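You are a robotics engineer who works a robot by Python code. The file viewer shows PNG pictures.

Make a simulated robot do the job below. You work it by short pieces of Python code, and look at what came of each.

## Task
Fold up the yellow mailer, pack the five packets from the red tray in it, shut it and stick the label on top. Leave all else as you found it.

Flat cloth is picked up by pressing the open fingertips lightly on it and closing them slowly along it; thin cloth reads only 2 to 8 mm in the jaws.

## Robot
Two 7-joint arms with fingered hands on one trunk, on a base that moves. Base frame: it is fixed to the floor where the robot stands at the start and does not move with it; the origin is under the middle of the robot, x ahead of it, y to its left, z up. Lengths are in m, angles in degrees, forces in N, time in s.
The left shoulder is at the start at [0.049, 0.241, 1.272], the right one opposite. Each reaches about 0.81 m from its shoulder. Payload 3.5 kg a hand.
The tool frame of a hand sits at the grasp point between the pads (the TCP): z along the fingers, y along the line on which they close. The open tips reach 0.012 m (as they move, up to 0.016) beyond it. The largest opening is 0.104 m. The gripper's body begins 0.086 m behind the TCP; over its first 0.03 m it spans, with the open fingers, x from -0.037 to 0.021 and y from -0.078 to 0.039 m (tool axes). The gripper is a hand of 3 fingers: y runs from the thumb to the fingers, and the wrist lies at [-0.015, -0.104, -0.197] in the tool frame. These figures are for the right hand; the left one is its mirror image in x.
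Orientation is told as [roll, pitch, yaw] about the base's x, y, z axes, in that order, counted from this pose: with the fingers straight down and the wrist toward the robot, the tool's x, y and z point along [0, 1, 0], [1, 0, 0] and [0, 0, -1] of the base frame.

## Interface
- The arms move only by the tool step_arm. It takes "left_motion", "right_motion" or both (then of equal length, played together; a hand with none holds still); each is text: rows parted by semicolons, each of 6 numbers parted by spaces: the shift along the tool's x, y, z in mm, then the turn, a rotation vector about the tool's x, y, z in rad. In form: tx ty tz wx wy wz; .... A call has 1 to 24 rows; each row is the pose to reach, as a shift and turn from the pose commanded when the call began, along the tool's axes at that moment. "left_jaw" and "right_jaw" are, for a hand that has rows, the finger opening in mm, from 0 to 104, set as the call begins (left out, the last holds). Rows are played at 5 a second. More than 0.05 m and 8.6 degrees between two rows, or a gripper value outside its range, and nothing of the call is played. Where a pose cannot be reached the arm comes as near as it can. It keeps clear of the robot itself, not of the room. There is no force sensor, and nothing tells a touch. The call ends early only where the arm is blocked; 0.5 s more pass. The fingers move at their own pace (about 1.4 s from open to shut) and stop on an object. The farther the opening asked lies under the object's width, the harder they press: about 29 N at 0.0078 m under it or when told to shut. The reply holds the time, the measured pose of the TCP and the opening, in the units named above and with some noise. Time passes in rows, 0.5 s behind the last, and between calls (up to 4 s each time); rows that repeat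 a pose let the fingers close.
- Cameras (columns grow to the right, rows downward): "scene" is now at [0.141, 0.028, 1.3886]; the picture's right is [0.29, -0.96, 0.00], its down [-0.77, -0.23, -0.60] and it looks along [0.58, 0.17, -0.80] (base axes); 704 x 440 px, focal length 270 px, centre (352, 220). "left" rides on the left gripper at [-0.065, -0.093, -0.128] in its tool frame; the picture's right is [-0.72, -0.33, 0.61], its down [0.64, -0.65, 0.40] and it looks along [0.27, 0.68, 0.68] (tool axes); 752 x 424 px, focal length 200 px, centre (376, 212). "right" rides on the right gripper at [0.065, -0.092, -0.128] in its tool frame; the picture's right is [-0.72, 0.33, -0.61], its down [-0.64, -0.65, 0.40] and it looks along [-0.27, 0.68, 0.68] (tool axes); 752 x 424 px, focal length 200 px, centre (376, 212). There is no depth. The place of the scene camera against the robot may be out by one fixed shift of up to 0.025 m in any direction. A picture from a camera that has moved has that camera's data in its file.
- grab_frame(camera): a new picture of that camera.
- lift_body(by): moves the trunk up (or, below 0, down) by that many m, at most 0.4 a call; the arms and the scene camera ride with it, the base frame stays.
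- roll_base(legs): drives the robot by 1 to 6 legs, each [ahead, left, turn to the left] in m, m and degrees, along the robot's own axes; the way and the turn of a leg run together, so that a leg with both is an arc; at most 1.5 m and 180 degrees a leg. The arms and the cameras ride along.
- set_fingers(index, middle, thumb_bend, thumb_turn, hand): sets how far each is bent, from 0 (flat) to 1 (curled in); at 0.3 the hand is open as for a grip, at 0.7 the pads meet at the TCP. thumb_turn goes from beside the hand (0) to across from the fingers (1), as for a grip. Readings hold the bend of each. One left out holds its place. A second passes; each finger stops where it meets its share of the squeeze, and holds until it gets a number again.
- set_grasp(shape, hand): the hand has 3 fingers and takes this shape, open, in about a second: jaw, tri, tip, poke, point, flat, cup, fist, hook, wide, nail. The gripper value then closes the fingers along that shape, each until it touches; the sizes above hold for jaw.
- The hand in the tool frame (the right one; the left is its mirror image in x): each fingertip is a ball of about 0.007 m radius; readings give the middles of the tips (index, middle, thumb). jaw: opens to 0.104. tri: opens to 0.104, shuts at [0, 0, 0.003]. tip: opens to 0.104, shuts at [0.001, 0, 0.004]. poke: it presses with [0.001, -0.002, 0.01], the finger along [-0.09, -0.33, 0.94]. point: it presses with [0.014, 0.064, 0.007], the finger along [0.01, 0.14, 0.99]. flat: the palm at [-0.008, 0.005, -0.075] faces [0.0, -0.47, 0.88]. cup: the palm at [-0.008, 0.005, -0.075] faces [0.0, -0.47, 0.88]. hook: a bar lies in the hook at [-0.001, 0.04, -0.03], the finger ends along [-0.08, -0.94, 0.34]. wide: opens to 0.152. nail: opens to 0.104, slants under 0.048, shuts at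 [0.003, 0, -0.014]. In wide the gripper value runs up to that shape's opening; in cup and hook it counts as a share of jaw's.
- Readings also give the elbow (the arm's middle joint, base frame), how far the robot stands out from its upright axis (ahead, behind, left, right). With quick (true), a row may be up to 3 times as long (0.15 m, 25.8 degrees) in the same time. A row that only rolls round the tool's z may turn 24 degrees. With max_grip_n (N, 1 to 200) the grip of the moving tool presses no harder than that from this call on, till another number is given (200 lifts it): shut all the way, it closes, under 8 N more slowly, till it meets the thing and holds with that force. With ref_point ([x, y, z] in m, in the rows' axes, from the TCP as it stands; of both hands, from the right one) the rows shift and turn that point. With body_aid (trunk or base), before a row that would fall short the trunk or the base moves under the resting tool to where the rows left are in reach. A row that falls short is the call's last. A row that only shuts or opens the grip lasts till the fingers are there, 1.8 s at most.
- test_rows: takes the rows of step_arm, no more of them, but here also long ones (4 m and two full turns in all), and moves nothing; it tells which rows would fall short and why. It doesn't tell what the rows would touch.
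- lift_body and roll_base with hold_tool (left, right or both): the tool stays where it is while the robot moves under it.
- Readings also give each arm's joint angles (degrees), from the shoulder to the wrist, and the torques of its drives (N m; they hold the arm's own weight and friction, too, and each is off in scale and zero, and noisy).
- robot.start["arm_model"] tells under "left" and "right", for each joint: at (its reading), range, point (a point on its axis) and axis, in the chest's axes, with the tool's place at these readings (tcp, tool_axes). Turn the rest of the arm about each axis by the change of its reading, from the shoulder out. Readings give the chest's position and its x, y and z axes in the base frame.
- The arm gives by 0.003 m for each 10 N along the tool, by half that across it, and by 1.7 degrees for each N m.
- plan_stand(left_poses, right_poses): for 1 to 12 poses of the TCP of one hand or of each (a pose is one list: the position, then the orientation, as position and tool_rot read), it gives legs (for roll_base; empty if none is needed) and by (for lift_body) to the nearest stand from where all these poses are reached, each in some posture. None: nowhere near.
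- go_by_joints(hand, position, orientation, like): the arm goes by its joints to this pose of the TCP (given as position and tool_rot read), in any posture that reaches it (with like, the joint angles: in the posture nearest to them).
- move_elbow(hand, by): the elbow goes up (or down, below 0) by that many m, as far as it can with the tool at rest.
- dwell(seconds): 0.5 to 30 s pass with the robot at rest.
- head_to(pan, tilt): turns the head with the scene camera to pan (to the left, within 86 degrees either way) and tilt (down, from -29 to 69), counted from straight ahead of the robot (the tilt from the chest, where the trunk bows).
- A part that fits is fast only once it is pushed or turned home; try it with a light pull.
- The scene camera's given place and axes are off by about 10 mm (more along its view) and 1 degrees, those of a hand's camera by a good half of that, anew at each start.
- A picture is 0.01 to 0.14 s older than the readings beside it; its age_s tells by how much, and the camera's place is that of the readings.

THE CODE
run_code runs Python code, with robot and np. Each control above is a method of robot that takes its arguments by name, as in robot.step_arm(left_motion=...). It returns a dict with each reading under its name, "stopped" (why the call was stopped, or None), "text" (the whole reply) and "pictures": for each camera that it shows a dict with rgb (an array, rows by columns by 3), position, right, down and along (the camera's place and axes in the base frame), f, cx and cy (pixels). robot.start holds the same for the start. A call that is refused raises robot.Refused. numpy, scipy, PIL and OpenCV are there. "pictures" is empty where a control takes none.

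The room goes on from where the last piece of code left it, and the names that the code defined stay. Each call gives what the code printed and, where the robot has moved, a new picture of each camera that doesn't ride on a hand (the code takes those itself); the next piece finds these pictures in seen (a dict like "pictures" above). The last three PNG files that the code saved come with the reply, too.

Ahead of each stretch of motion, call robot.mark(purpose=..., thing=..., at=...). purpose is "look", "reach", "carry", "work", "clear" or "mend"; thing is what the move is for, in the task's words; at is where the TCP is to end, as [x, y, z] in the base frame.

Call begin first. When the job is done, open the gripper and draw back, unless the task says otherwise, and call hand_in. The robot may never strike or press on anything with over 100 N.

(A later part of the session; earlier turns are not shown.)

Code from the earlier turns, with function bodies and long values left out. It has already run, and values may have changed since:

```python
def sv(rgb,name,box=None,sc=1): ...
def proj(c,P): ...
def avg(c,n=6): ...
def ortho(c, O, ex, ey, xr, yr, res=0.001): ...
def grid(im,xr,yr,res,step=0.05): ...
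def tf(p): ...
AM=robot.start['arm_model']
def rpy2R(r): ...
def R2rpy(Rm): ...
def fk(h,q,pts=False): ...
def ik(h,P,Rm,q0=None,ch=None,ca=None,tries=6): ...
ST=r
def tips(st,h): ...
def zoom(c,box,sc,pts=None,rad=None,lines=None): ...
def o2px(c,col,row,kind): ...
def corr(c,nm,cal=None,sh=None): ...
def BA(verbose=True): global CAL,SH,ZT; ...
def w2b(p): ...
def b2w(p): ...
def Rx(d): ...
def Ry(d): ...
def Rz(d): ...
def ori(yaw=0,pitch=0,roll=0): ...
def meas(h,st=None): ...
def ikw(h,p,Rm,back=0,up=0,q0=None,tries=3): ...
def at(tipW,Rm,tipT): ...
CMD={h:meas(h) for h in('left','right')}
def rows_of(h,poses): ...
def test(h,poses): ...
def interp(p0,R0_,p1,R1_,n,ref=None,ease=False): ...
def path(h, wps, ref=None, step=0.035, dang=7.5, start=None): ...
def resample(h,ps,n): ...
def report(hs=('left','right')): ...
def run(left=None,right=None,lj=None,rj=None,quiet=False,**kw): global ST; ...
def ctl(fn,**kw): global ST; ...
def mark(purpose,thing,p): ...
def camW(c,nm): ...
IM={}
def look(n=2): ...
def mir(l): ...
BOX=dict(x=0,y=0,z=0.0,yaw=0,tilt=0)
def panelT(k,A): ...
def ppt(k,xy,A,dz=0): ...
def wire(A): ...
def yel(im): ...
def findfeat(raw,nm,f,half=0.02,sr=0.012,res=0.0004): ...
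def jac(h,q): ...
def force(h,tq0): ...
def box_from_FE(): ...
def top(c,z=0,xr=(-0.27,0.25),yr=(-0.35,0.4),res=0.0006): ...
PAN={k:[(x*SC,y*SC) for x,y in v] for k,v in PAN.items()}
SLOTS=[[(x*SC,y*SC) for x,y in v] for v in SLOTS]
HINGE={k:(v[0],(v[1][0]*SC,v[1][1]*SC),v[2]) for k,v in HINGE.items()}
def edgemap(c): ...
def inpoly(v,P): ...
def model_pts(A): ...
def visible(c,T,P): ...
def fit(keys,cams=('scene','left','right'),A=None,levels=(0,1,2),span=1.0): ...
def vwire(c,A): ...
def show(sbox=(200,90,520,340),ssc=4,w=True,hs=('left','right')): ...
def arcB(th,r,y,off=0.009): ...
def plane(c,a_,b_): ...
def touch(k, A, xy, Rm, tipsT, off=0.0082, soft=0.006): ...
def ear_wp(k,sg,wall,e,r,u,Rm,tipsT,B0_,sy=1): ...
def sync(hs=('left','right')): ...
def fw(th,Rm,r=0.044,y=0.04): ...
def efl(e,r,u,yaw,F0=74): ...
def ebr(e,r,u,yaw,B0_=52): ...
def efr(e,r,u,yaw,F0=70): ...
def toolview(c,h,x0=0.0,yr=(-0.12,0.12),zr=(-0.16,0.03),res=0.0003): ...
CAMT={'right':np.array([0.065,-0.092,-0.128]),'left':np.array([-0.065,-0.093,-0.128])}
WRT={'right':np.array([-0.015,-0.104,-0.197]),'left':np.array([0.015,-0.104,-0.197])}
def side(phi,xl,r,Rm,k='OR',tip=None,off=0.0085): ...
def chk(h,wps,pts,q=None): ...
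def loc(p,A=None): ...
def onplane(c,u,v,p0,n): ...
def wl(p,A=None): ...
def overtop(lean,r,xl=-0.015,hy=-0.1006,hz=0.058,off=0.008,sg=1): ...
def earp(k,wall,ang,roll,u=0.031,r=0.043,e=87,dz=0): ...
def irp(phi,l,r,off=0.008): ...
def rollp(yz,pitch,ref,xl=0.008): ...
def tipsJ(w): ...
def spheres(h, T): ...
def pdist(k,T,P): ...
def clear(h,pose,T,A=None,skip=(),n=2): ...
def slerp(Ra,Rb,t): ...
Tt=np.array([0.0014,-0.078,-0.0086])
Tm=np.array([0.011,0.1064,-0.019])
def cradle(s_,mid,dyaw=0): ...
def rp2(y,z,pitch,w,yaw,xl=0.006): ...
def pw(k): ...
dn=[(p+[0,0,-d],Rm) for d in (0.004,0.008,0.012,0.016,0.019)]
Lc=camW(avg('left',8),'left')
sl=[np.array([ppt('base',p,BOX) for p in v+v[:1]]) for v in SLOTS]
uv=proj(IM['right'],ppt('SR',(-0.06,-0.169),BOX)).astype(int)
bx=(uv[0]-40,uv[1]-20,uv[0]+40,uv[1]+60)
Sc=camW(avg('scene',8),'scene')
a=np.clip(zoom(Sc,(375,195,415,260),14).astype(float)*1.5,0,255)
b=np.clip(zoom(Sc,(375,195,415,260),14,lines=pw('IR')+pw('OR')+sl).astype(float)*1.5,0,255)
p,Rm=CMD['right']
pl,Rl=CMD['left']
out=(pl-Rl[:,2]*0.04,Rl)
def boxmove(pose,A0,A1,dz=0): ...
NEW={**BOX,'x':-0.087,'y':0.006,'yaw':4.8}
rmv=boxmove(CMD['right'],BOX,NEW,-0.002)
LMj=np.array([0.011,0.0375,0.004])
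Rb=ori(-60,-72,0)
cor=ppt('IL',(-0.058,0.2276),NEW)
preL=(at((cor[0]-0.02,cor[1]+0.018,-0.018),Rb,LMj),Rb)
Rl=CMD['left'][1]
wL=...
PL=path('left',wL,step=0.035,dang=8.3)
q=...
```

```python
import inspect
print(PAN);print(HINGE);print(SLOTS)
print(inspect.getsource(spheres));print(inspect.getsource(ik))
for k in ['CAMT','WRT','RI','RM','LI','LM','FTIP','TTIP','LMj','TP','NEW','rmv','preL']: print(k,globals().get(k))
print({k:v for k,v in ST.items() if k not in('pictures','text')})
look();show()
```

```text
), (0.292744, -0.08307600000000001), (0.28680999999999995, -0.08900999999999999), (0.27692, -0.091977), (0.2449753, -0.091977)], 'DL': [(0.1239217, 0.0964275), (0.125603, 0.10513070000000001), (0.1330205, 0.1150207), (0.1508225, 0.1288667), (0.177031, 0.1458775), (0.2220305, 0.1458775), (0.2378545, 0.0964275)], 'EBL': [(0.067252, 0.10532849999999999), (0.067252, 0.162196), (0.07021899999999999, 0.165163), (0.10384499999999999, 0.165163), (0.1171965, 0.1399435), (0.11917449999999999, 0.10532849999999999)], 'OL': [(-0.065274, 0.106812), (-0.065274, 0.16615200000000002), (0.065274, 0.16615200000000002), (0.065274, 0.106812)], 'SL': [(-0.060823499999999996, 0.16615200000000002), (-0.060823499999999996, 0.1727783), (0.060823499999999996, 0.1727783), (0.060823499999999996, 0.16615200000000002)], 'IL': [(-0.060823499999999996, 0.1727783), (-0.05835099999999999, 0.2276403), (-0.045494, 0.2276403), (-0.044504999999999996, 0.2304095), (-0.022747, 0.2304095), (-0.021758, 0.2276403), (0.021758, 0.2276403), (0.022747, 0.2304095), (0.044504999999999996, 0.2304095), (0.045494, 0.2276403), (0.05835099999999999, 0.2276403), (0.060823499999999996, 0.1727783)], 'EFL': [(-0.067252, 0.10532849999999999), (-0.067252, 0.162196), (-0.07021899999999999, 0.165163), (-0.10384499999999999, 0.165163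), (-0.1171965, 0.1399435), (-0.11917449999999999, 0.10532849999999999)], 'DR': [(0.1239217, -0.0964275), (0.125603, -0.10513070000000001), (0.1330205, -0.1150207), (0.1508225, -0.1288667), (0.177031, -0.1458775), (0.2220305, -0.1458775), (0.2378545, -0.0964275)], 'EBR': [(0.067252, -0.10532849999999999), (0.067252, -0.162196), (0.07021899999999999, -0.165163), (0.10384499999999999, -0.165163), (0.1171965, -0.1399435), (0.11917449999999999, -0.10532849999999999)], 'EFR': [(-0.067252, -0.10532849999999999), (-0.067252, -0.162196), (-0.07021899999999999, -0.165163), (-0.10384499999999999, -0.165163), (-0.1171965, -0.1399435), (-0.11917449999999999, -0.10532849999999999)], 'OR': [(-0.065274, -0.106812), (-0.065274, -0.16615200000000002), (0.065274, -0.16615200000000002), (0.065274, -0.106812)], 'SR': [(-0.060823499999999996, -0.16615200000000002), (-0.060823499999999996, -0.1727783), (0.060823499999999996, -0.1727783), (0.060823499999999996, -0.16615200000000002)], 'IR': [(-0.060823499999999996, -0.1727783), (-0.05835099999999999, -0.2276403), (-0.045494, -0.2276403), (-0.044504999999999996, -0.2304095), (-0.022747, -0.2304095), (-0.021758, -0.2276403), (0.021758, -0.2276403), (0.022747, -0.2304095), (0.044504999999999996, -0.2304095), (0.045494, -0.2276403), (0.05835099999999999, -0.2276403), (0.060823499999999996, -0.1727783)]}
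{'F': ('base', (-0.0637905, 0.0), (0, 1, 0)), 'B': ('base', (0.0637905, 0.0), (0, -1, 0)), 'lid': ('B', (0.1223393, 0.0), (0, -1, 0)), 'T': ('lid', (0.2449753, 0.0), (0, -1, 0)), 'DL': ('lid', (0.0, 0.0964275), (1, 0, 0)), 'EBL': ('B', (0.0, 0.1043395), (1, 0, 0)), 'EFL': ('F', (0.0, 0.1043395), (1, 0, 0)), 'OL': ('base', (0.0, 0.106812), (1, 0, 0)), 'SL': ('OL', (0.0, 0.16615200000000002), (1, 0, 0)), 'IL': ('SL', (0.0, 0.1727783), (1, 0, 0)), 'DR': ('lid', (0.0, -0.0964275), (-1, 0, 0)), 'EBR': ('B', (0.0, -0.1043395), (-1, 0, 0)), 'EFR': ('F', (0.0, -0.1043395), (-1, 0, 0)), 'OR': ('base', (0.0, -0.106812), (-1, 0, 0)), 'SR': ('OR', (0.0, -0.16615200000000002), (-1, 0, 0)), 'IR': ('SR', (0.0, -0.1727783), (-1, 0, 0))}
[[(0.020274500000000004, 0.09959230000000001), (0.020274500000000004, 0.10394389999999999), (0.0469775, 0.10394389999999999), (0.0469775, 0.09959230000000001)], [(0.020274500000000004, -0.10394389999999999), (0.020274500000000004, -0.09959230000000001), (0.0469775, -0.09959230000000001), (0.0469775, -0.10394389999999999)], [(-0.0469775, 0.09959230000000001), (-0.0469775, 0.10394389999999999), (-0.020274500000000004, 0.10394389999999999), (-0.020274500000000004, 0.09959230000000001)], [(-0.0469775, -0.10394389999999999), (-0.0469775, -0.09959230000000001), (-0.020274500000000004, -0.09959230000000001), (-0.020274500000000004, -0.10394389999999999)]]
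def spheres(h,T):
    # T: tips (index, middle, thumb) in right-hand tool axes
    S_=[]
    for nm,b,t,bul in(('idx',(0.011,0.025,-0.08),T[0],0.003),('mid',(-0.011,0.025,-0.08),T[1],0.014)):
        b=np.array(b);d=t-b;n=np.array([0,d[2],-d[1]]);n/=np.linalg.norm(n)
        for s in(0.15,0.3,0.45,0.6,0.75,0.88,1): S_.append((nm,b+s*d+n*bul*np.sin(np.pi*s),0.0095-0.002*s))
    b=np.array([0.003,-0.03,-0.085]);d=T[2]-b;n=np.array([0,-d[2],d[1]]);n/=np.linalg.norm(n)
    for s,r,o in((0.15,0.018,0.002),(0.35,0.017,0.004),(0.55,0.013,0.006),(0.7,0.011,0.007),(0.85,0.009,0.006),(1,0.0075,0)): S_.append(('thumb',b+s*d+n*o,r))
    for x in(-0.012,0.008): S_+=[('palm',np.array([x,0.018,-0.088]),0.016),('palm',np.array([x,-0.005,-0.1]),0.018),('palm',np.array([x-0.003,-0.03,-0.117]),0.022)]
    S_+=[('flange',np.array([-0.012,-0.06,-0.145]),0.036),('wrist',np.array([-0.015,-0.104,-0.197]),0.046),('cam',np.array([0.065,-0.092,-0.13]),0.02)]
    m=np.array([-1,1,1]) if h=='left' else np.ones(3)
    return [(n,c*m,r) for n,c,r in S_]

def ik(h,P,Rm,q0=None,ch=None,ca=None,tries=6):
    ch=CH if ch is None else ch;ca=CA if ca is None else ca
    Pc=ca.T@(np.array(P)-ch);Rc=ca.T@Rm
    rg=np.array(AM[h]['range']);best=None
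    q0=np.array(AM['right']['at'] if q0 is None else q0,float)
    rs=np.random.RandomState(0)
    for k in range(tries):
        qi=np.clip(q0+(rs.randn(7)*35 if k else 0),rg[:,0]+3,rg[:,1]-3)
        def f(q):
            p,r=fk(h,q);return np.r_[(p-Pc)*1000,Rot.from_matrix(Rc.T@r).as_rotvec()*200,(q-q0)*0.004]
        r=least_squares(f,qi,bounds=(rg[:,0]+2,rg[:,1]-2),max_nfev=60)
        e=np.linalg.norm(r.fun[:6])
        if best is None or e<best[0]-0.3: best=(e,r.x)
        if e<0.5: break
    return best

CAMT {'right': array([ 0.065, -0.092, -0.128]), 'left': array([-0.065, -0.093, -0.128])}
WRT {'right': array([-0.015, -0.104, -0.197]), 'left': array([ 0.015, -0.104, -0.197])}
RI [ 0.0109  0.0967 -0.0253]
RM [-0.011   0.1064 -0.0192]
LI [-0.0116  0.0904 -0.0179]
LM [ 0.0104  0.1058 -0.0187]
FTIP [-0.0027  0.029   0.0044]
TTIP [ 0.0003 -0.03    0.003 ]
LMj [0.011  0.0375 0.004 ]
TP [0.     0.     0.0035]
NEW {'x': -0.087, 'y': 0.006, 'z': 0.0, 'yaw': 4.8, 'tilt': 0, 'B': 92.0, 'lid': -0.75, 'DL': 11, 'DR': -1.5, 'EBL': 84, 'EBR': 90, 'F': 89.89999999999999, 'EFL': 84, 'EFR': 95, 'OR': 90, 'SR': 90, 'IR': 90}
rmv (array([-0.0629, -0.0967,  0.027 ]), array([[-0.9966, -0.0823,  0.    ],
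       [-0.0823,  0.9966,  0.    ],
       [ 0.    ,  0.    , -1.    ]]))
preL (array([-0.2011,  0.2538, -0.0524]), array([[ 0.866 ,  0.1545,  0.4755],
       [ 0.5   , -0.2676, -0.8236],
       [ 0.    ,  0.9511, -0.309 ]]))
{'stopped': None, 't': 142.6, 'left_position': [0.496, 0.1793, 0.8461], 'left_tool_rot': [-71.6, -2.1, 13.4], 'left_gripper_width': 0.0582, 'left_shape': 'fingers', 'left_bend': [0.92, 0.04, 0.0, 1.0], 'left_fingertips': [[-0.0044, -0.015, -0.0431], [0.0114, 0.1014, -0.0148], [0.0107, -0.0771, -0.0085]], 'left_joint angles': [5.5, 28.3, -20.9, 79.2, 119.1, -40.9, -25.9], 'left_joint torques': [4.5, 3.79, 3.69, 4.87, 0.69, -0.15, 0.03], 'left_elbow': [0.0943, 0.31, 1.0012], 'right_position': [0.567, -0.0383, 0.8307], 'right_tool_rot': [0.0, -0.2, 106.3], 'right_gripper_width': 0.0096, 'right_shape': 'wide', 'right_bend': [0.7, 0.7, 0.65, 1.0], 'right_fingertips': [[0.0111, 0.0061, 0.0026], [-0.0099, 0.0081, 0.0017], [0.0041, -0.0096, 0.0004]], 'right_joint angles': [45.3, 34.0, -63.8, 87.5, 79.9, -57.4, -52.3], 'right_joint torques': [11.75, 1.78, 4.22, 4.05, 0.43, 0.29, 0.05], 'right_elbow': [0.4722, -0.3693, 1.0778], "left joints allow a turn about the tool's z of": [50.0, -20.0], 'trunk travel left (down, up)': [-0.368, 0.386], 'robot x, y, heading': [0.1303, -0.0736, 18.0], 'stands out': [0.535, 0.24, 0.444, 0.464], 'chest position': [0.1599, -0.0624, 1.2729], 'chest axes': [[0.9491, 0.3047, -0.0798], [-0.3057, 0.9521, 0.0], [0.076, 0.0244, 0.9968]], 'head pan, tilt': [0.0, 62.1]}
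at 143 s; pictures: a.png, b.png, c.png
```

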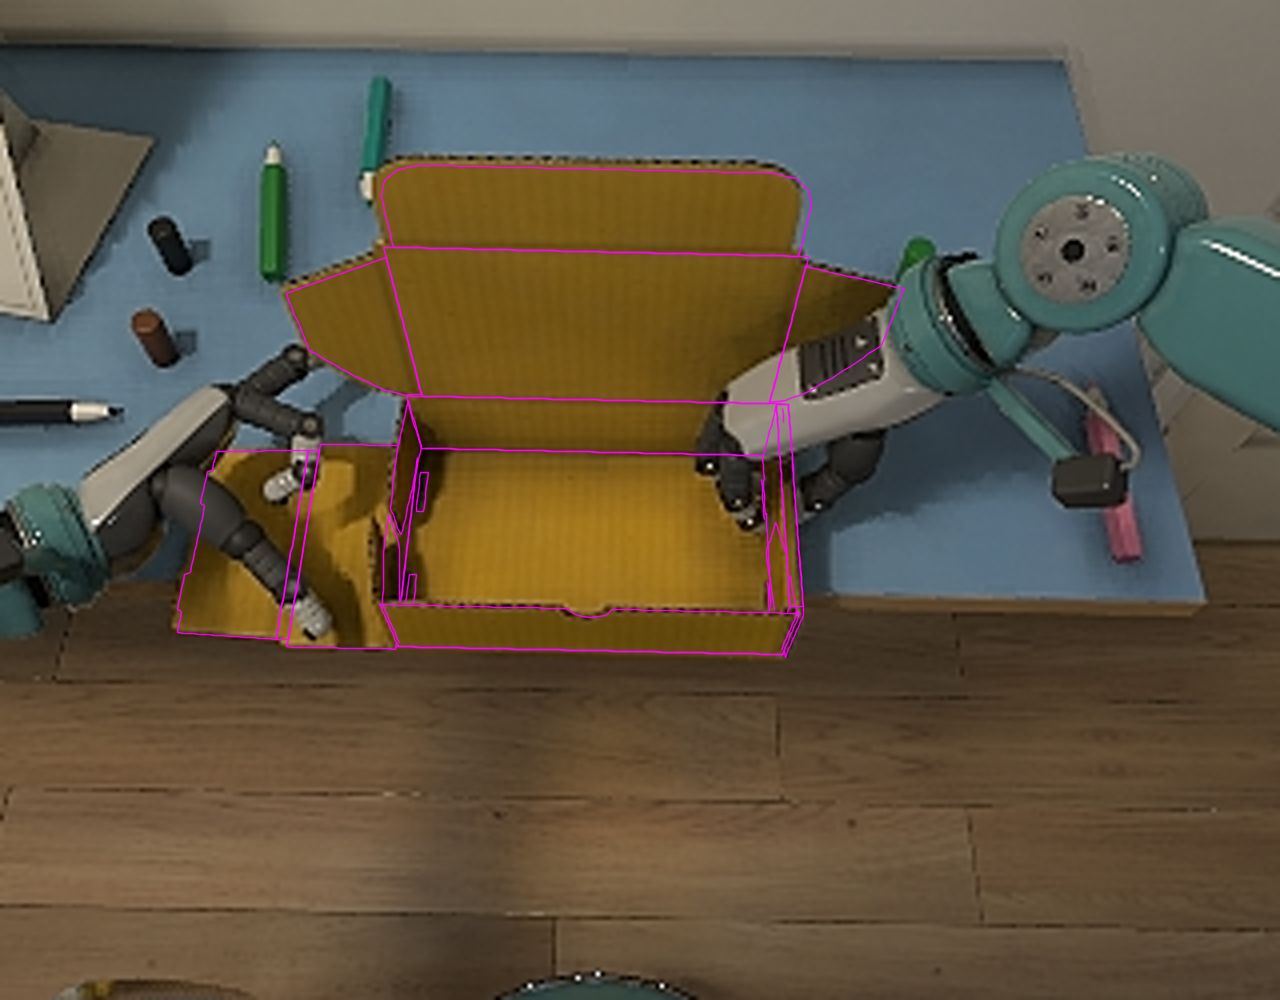

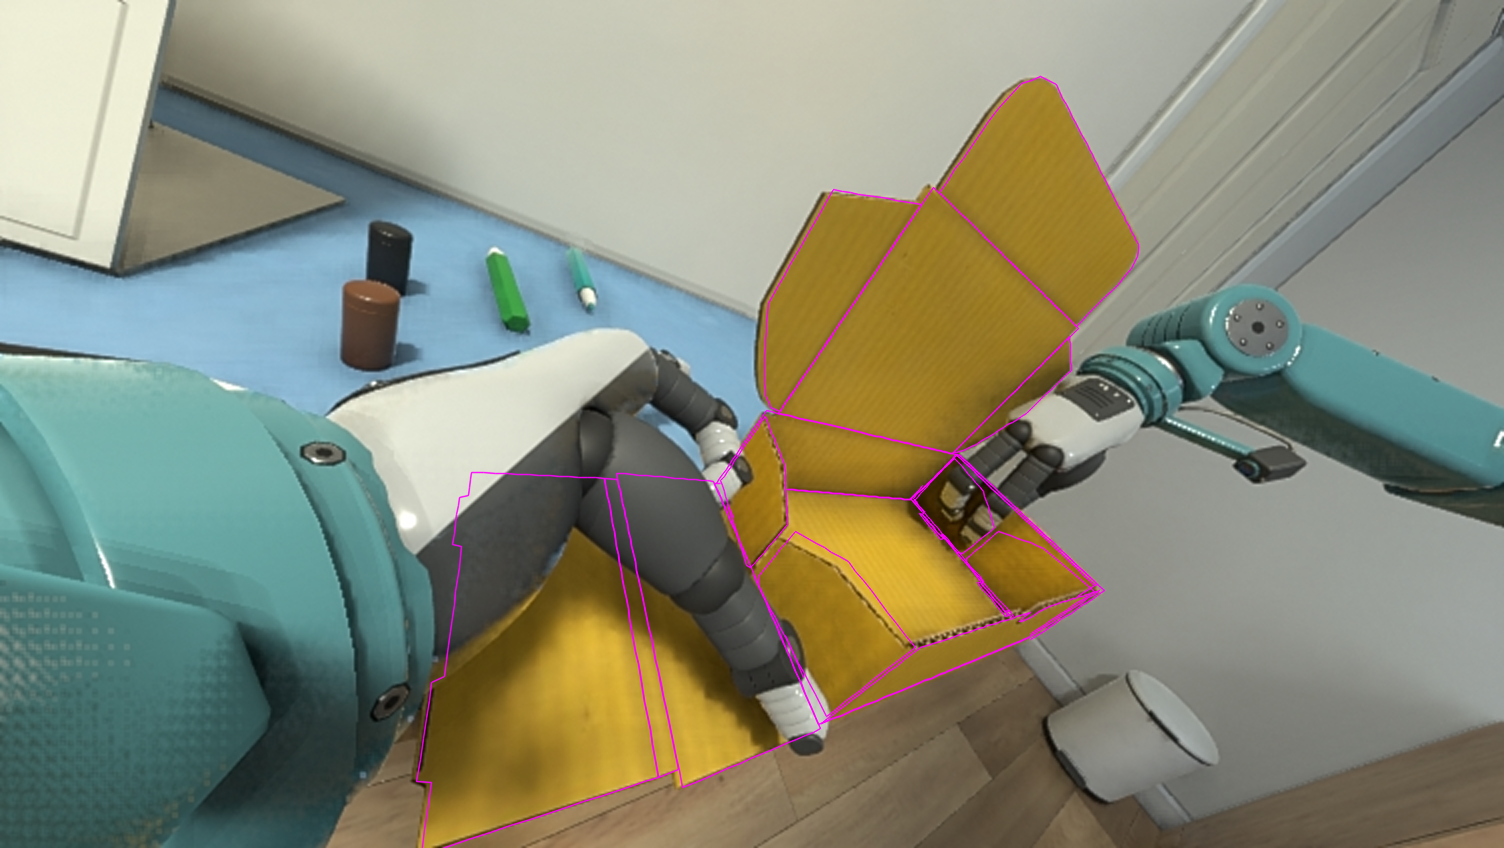

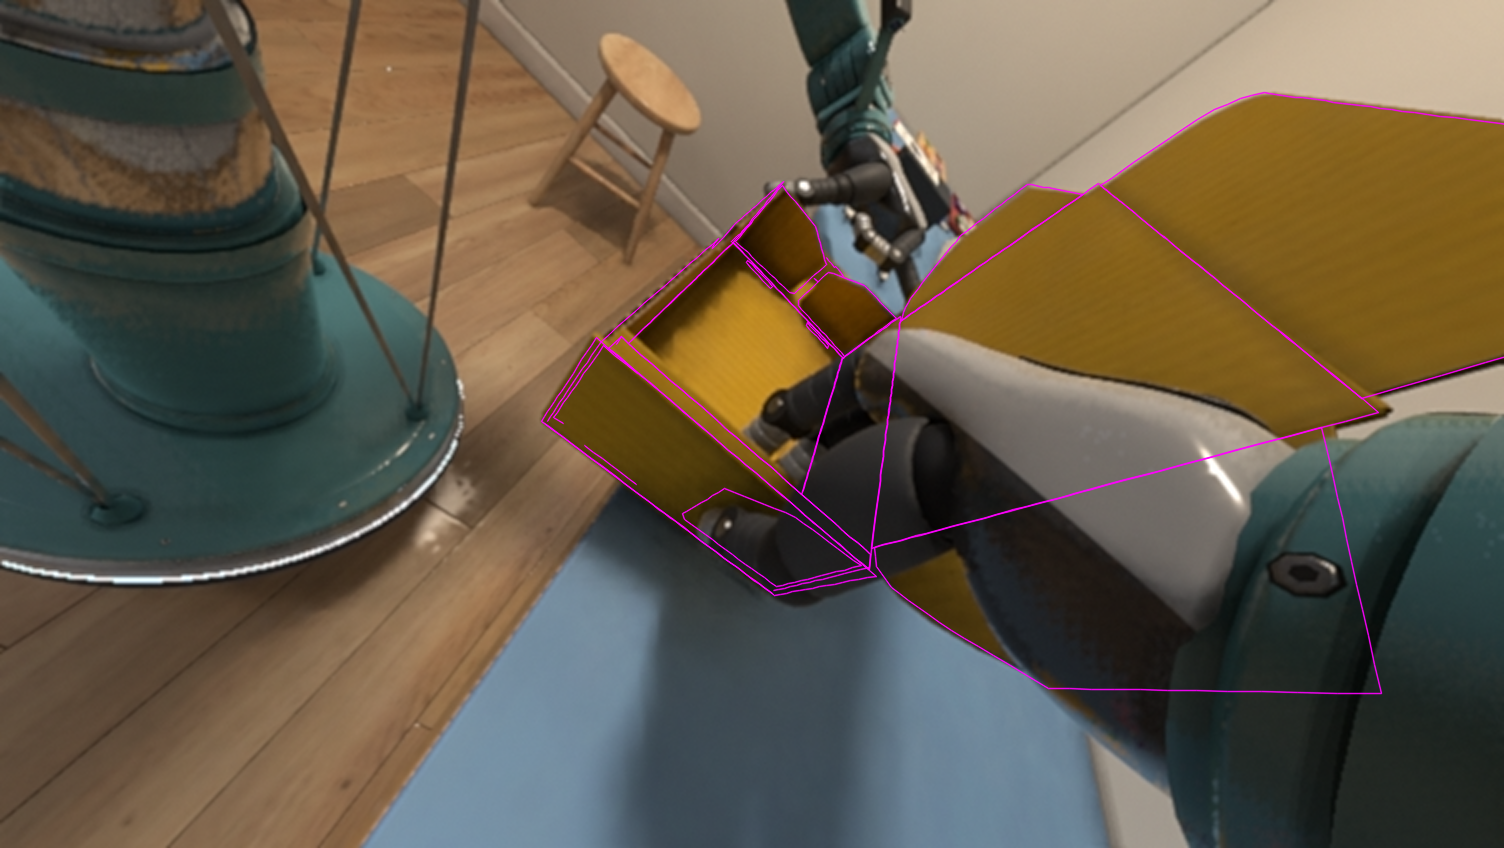

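```python
LMt=np.array(ST['left_fingertips'][1]);TL=np.array(ST['left_fingertips'])*[-1,1,1]
def lp(tip,yaw,pitch,roll=0,t=None):
    Rm=ori(yaw,pitch,roll);return (at(tip,Rm,LMt if t is None else t),Rm)
print(b2w(tips(ST,'left')))
R0=CMD['left'][1];Rt=ori(-60,-27)
wps=[(CMD['left'][0]+[-0.03,0.05,0.012],slerp(R0,Rt,0.12)),
     (at((-0.10,0.225,0.085),slerp(R0,Rt,0.55),LMt),slerp(R0,Rt,0.55)),
     lp((-0.185,0.245,0.035),-60,-27),lp((-0.188,0.245,-0.012),-60,-27),lp((-0.155,0.214,-0.018),-60,-27)]
PL=path('left',wps);print(len(PL));q=None
for p in PL:
    e,q=ikw('left',p[0],p[1],q0=q)
    print(p[0].round(3),'tip',(p[0]+p[1]@LMt).round(3),'th',(p[0]+p[1]@np.array(ST['left_fingertips'][2])).round(3),round(e,1),q.round(0),clear('left',p,TL,NEW,n=1),clear('left',p,TL,BOX,n=1))
print(AM['right']['range'])
for yaw in(5,25,45):
  for pt in(20,30):
    Rm=ori(yaw,pt);w=50;T=tipsJ(w);f=(T[0]+T[1])/2
    p=at(wl((-0.018,-0.02,0.0075),NEW),Rm,f);e,q=ikw('right',p,Rm)
    print(yaw,pt,round(e,1),q.round(0),'thumb',loc(p+Rm@T[2],NEW).round(3),clear('right',(p,Rm),T,NEW,skip=('base',),n=4))
```

```text
[[-0.1133  0.1783  0.0613]
 [ 0.0021  0.1483  0.0417]
 [-0.1762  0.1545  0.0338]]
16
[-0.116  0.162  0.05 ] tip [-0.013  0.169  0.054] th [-0.191  0.182  0.037] 0.0 [  2.  32. -18.  83. 120. -43. -29.] [(38.7, 'thumb', 'IL')] [(32.1, 'thumb', 'OL')]
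[-0.131  0.187  0.056] tip [-0.029  0.191  0.067] th [-0.204  0.21   0.039] 0.0 [ -1.  35. -15.  86. 121. -45. -33.] [(49.0, 'thumb', 'IL')] [(44.7, 'thumb', 'IL')]
[-0.142  0.201  0.053] tip [-0.041  0.198  0.072] th [-0.213  0.228  0.032] 0.0 [ -3.  36. -13.  87. 120. -47. -39.] [(50.3, 'thumb', 'IL')] [(46.5, 'thumb', 'IL')]
[-0.154  0.214  0.049] tip [-0.054  0.206  0.076] th [-0.221  0.246  0.024] 0.0 [ -5.  37. -11.  88. 120. -49. -45.] [(55.6, 'mid', 'DL')] [(50.7, 'thumb', 'IL')]
[-0.165  0.227  0.046] tip [-0.069  0.212  0.08 ] th [-0.228  0.264  0.018] 0.0 [ -7.  39.  -9.  89. 119. -51. -51.] [(62.1, 'mid', 'DL')] [(57.1, 'mid', 'DL')]
[-0.176  0.241  0.042] tip [-0.084  0.219  0.083] th [-0.235  0.283  0.012] 0.0 [-10.  40.  -6.  90. 119. -52. -57.] [(71.8, 'mid', 'DL')] [(64.9, 'mid', 'DL')]
[-0.187  0.254  0.038] tip [-0.1    0.225  0.085] th [-0.242  0.301  0.007] 0.0 [-12.  40.  -4.  91. 118. -54. -64.] [(77.5, 'mid', 'IL')] [(75.9, 'mid', 'DL')]
[-0.197  0.266  0.026] tip [-0.116  0.229  0.077] th [-0.246  0.317 -0.006] 0.0 [-14.  40.  -2.  90. 117. -55. -72.] [(69.9, 'mid', 'IL')] [(69.9, 'mid', 'IL')]
[-0.207  0.277  0.013] tip [-0.132  0.233  0.069] th [-0.251  0.333 -0.019] 0.0 [-16.  40.  -1.  90. 116. -56. -80.] [(61.1, 'mid', 'IL')] [(61.1, 'mid', 'IL')]
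[-0.217  0.289  0.001] tip [-0.149  0.237  0.059] th [-0.255  0.349 -0.031] 0.0 [-18.  39.   1.  89. 116. -57. -88.] [(51.3, 'mid', 'IL')] [(51.1, 'mid', 'IL')]
[-0.227  0.3   -0.012] tip [-0.167  0.241  0.047] th [-0.259  0.365 -0.042] 0.0 [-19.  38.   3.  88. 115. -58. -96.] [(41.7, 'mid', 'IL')] [(40.0, 'mid', 'IL')]
[-0.237  0.312 -0.024] tip [-0.185  0.245  0.035] th [-0.264  0.38  -0.052] 0.0 [ -21.   38.    4.   87.  114.  -59. -105.] [(36.6, 'mid', 'IL')] [(31.6, 'mid', 'IL')]
[-0.238  0.312 -0.048] tip [-0.186  0.245  0.012] th [-0.265  0.38  -0.075] 0.0 [ -18.   35.    3.   81.  113.  -60. -109.] [(22.8, 'mid', 'IL')] [(14.6, 'mid', 'IL')]
[-0.24   0.312 -0.071] tip [-0.188  0.245 -0.012] th [-0.267  0.38  -0.099] 0.0 [ -15.   33.    1.   74.  113.  -62. -114.] [(24.1, 'mid', 'IL')] [(16.1, 'mid', 'IL')]
[-0.223  0.296 -0.074] tip [-0.172  0.229 -0.015] th [-0.25   0.364 -0.102] 0.0 [ -12.   32.   -1.   74.  112.  -60. -112.] [(9.3, 'mid', 'IL')] [(3.6, 'mid', 'IL')]
[-0.207  0.281 -0.077] tip [-0.155  0.214 -0.018] th [-0.234  0.349 -0.105] 0.0 [  -9.   31.   -3.   73.  110.  -59. -111.] [(-2.0, 'mid', 'IL')] [(-5.5, 'mid', 'IL')]
[[-66.0, 170.0], [-23.0, 147.0], [-147.0, 147.0], [2.0, 144.0], [-164.0, 164.0], [-115.0, 115.0], [-172.0, 172.0]]
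5 20 0.0 [ 39.  14. -65.  96.  22. -89.  59.] thumb [-0.079 -0.018  0.03 ] [(-0.2, 'thumb', 'F'), (1.5, 'idx', 'desk'), (44.6, 'mid', 'lid'), (44.8, 'mid', 'B')]
5 30 0.0 [ 46.  12. -66.  87.  36. -91.  57.] thumb [-0.074 -0.018  0.04 ] [(-2.1, 'thumb', 'F'), (1.5, 'idx', 'desk'), (29.5, 'palm', 'lid'), (35.7, 'mid', 'B')]
25 20 0.0 [ 41.  18. -66.  96.  29. -83.  40.] thumb [-0.076 -0.039  0.03 ] [(-1.5, 'thumb', 'F'), (1.5, 'idx', 'desk'), (42.8, 'palm', 'lid'), (43.5, 'mid', 'B')]
25 30 0.0 [ 48.  13. -68.  86.  40. -87.  38.] thumb [-0.072 -0.037  0.04 ] [(-2.8, 'thumb', 'F'), (1.5, 'idx', 'desk'), (28.3, 'palm', 'lid'), (35.0, 'mid', 'B')]
45 20 0.0 [ 43.  20. -67.  94.  37. -77.  19.] thumb [-0.066 -0.058  0.03 ] [(-10.6, 'thumb', 'F'), (1.5, 'idx', 'desk'), (34.1, 'thumb', 'IR'), (34.7, 'thumb', 'SR')]
45 30 0.0 [ 49.  13. -69.  84.  44. -85.  18.] thumb [-0.063 -0.054  0.04 ] [(-6.6, 'thumb', 'F'), (1.5, 'idx', 'desk'), (31.3, 'palm', 'lid'), (37.4, 'wrist', 'T')]
at 143 s; pictures: none, as the robot has not moved
```

```python
wps=[(CMD['left'][0]+[-0.03,0.05,0.008],slerp(R0,Rt,0.14)),
     (at((-0.105,0.225,0.068),slerp(R0,Rt,0.57),LMt),slerp(R0,Rt,0.57))]
P1=path('left',wps,dang=8.2)
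mark('carry','yellow mailer',rmv[0])
run(left=P1,right=path('right',[rmv],step=0.008))
BOX.update({k:NEW[k] for k in('x','y','yaw')})
P2=path('left',[lp((-0.178,0.245,0.025),-60,-27),lp((-0.183,0.242,-0.014),-60,-27),lp((-0.172,0.232,-0.021),-60,-27)],dang=8.2)
mark('reach','left side flap of the mailer',P2[-1][0])
run(left=P2,right=[CMD['right']]*len(P2),rj=44)
look();fit(['x','y','yaw','B','F','lid','OR'],span=1.0);show()
```

```text
t 144.5
left p [-0.1883  0.2579  0.0212] err mm [2.8 2.2 0.9] deg [0.  0.3 0.2] w 0.058 bend [0.92, 0.04, 0.0, 1.0] 
   q [-11.2, 39.0, -4.5, 87.0, 118.5, -54.8, -68.2] tq [2.66, 5.63, 4.0, 4.02, 0.78, -0.16, 0.03] 
   tips [[-0.2026, 0.2914, 0.0491], [-0.1019, 0.2274, 0.0685], [-0.2426, 0.304, -0.0107]]
right p [-0.0648 -0.0964  0.027 ] err mm [-1.9  0.3 -0. ] deg [0.4 0.4 0.3] w 0.0099 bend [0.7, 0.71, 0.65, 1.0] 
   q [49.5, 28.4, -62.6, 73.5, 86.9, -63.3, -67.0] tq [13.31, 0.54, 4.05, 3.65, 0.39, 0.34, 0.09] 
   tips [[-0.0678, -0.0891, 0.0248], [-0.0539, -0.0876, 0.0258], [-0.0655, -0.1063, 0.0258]]
t 147.2
left p [-0.2224  0.2963 -0.0815] err mm [ 1.3 -2.4 -1.3] deg [-0.   0.2  0.1] w 0.058 bend [0.92, 0.04, 0.0, 1.0] 
   q [-10.9, 31.2, -0.8, 71.1, 110.9, -61.3, -113.2] tq [1.52, 6.02, 3.32, 3.87, 0.79, -0.24, 0.08] 
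   tips [[-0.2426, 0.3226, -0.0498], [-0.1704, 0.2297, -0.0225], [-0.2504, 0.3633, -0.11]]
right p [-0.0638 -0.0976  0.0284] err mm [-1.  -0.9  1.4] deg [0.2 0.2 0.2] w 0.0442 bend [0.53, 0.53, 0.52, 1.0] 
   q [49.5, 28.5, -62.5, 73.5, 86.9, -63.3, -67.1] tq [12.23, 1.19, 4.17, 4.03, 0.62, 0.23, 0.07] 
   tips [[-0.0717, -0.07, 0.0247], [-0.0559, -0.0677, 0.0248], [-0.0607, -0.1271, 0.026]]
{'x': -0.0875, 'y': 0.001, 'z': 0.0, 'yaw': 5.85, 'tilt': 0.0, 'B': 72.5, 'lid': -14.25, 'DL': 11.0, 'DR': -1.5, 'EBL': 84.0, 'EBR': 90.0, 'F': 74.9, 'EFL': 84.0, 'EFR': 95.0, 'OR': 103.5, 'SR': 90.0, 'IR': 90.0}
at 147 s; pictures: scene, a.png, b.png, c.png
```

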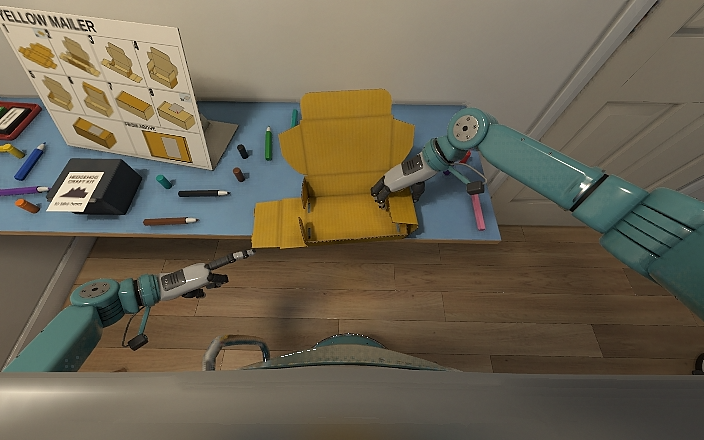

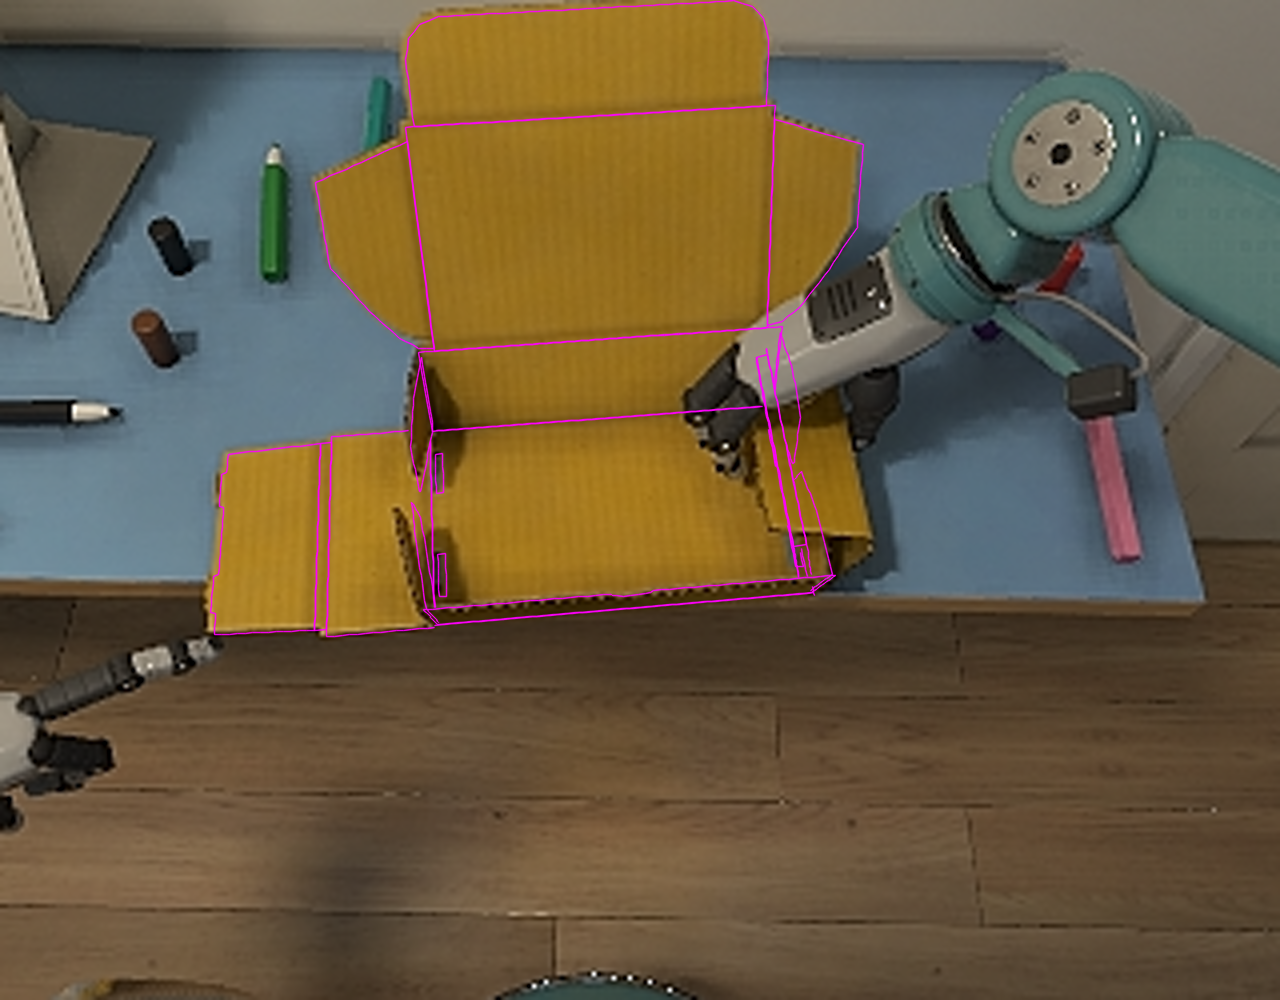

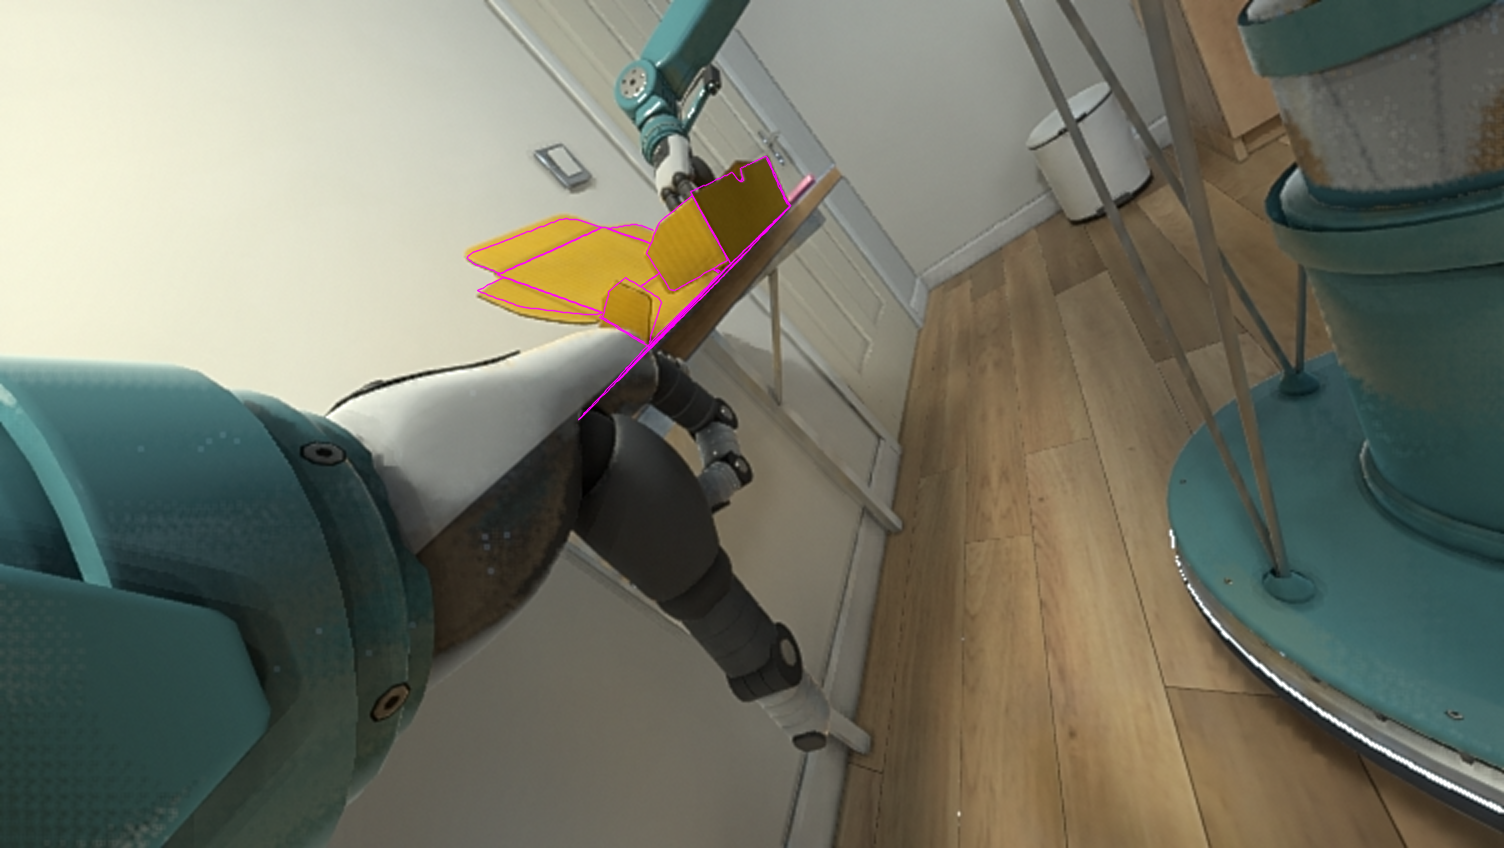

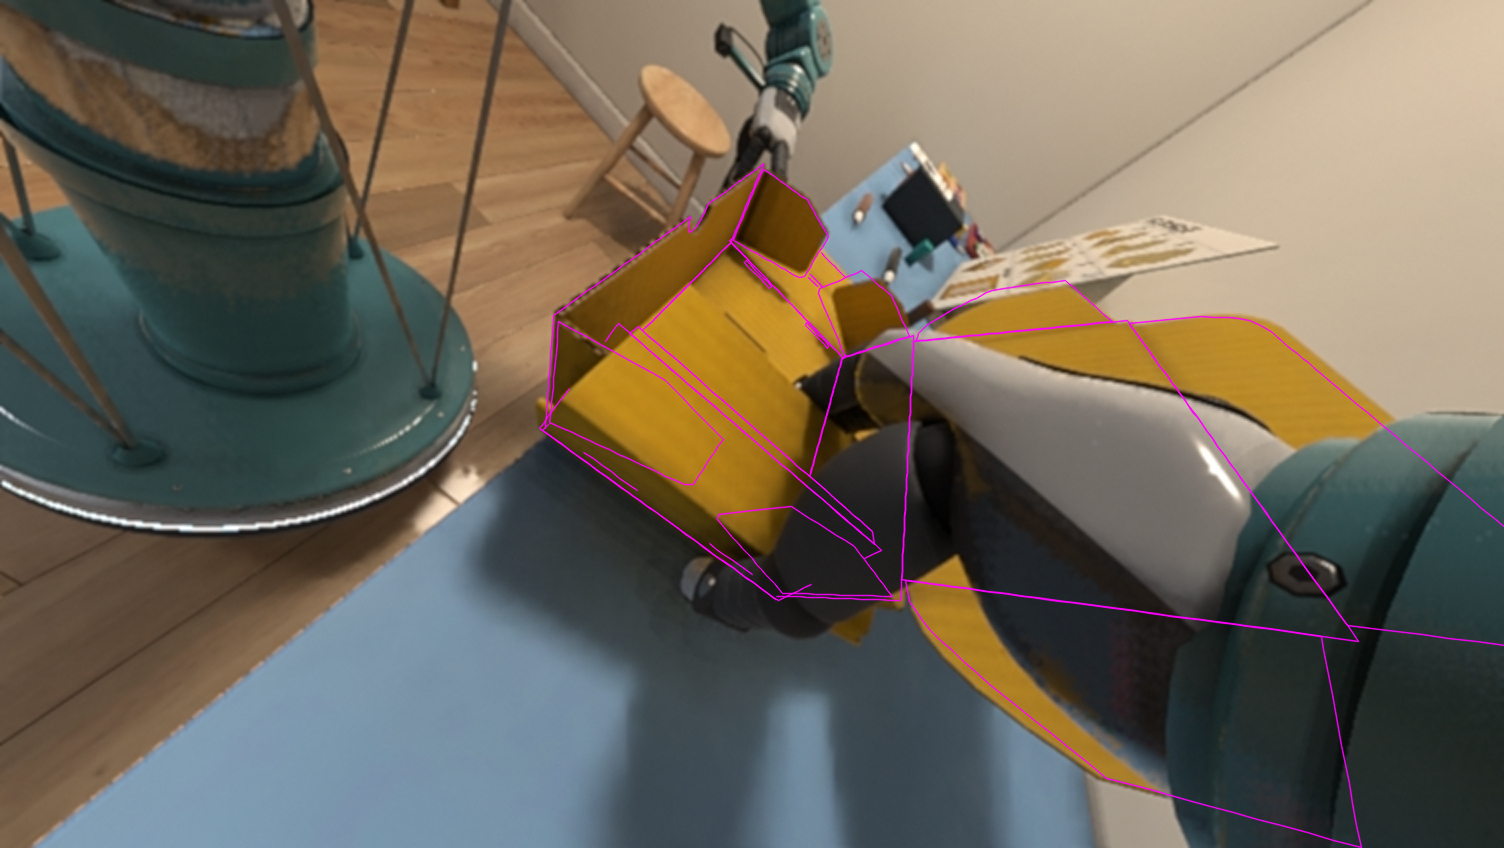

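```python
BOX.update(OR=58,SR=60,IR=50,EFR=80,EBR=80,EFL=72,EBL=80)
fit(['OR','SR','IR','EFL','EBL','EFR'],span=1.5)
sv(zoom(IM['scene'],(350,160,450,260),10,lines=vwire(IM['scene'],BOX)),'a.png')
sv(zoom(IM['right'],(250,100,470,330),5,lines=vwire(IM['right'],BOX)),'b.png')
sv(zoom(IM['right'],(250,100,470,330),5),'c.png')
print(Tm,Tt)
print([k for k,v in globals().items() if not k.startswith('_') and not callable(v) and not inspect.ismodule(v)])
```

```text
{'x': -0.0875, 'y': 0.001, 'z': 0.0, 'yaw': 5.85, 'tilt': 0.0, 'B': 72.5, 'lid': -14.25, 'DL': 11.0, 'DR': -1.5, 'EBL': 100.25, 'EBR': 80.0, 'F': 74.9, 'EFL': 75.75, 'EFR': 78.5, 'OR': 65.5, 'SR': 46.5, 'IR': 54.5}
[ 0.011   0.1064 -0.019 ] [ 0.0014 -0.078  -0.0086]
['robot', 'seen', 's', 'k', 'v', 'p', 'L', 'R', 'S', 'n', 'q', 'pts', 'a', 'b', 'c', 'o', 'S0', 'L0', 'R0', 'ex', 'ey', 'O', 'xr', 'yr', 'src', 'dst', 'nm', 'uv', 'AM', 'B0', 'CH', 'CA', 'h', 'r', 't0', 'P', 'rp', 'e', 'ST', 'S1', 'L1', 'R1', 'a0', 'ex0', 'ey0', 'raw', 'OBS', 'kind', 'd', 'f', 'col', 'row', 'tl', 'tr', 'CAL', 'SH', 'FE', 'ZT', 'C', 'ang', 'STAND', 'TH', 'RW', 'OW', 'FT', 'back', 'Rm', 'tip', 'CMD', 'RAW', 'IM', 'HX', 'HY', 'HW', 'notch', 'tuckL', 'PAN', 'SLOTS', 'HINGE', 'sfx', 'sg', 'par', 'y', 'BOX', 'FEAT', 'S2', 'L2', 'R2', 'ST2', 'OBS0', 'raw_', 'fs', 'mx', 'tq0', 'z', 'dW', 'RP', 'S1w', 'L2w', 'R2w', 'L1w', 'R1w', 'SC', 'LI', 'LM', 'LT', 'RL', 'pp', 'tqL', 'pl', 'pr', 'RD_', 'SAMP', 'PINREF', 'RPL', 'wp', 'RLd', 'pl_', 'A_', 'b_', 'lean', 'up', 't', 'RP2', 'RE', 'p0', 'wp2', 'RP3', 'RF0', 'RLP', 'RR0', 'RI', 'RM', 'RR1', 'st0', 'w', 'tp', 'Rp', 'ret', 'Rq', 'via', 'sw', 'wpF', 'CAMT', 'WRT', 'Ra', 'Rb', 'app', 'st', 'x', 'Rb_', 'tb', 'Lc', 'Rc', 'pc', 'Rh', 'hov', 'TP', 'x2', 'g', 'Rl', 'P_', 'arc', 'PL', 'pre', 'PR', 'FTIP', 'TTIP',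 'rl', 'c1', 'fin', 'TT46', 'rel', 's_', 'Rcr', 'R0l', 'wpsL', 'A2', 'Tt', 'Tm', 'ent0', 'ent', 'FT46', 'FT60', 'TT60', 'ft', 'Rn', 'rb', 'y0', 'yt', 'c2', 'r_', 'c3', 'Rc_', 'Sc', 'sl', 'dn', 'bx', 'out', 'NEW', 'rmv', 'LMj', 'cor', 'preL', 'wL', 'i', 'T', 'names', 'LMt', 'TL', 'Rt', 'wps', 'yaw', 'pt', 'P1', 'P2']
at 147 s; pictures: a.png, b.png, c.png
```

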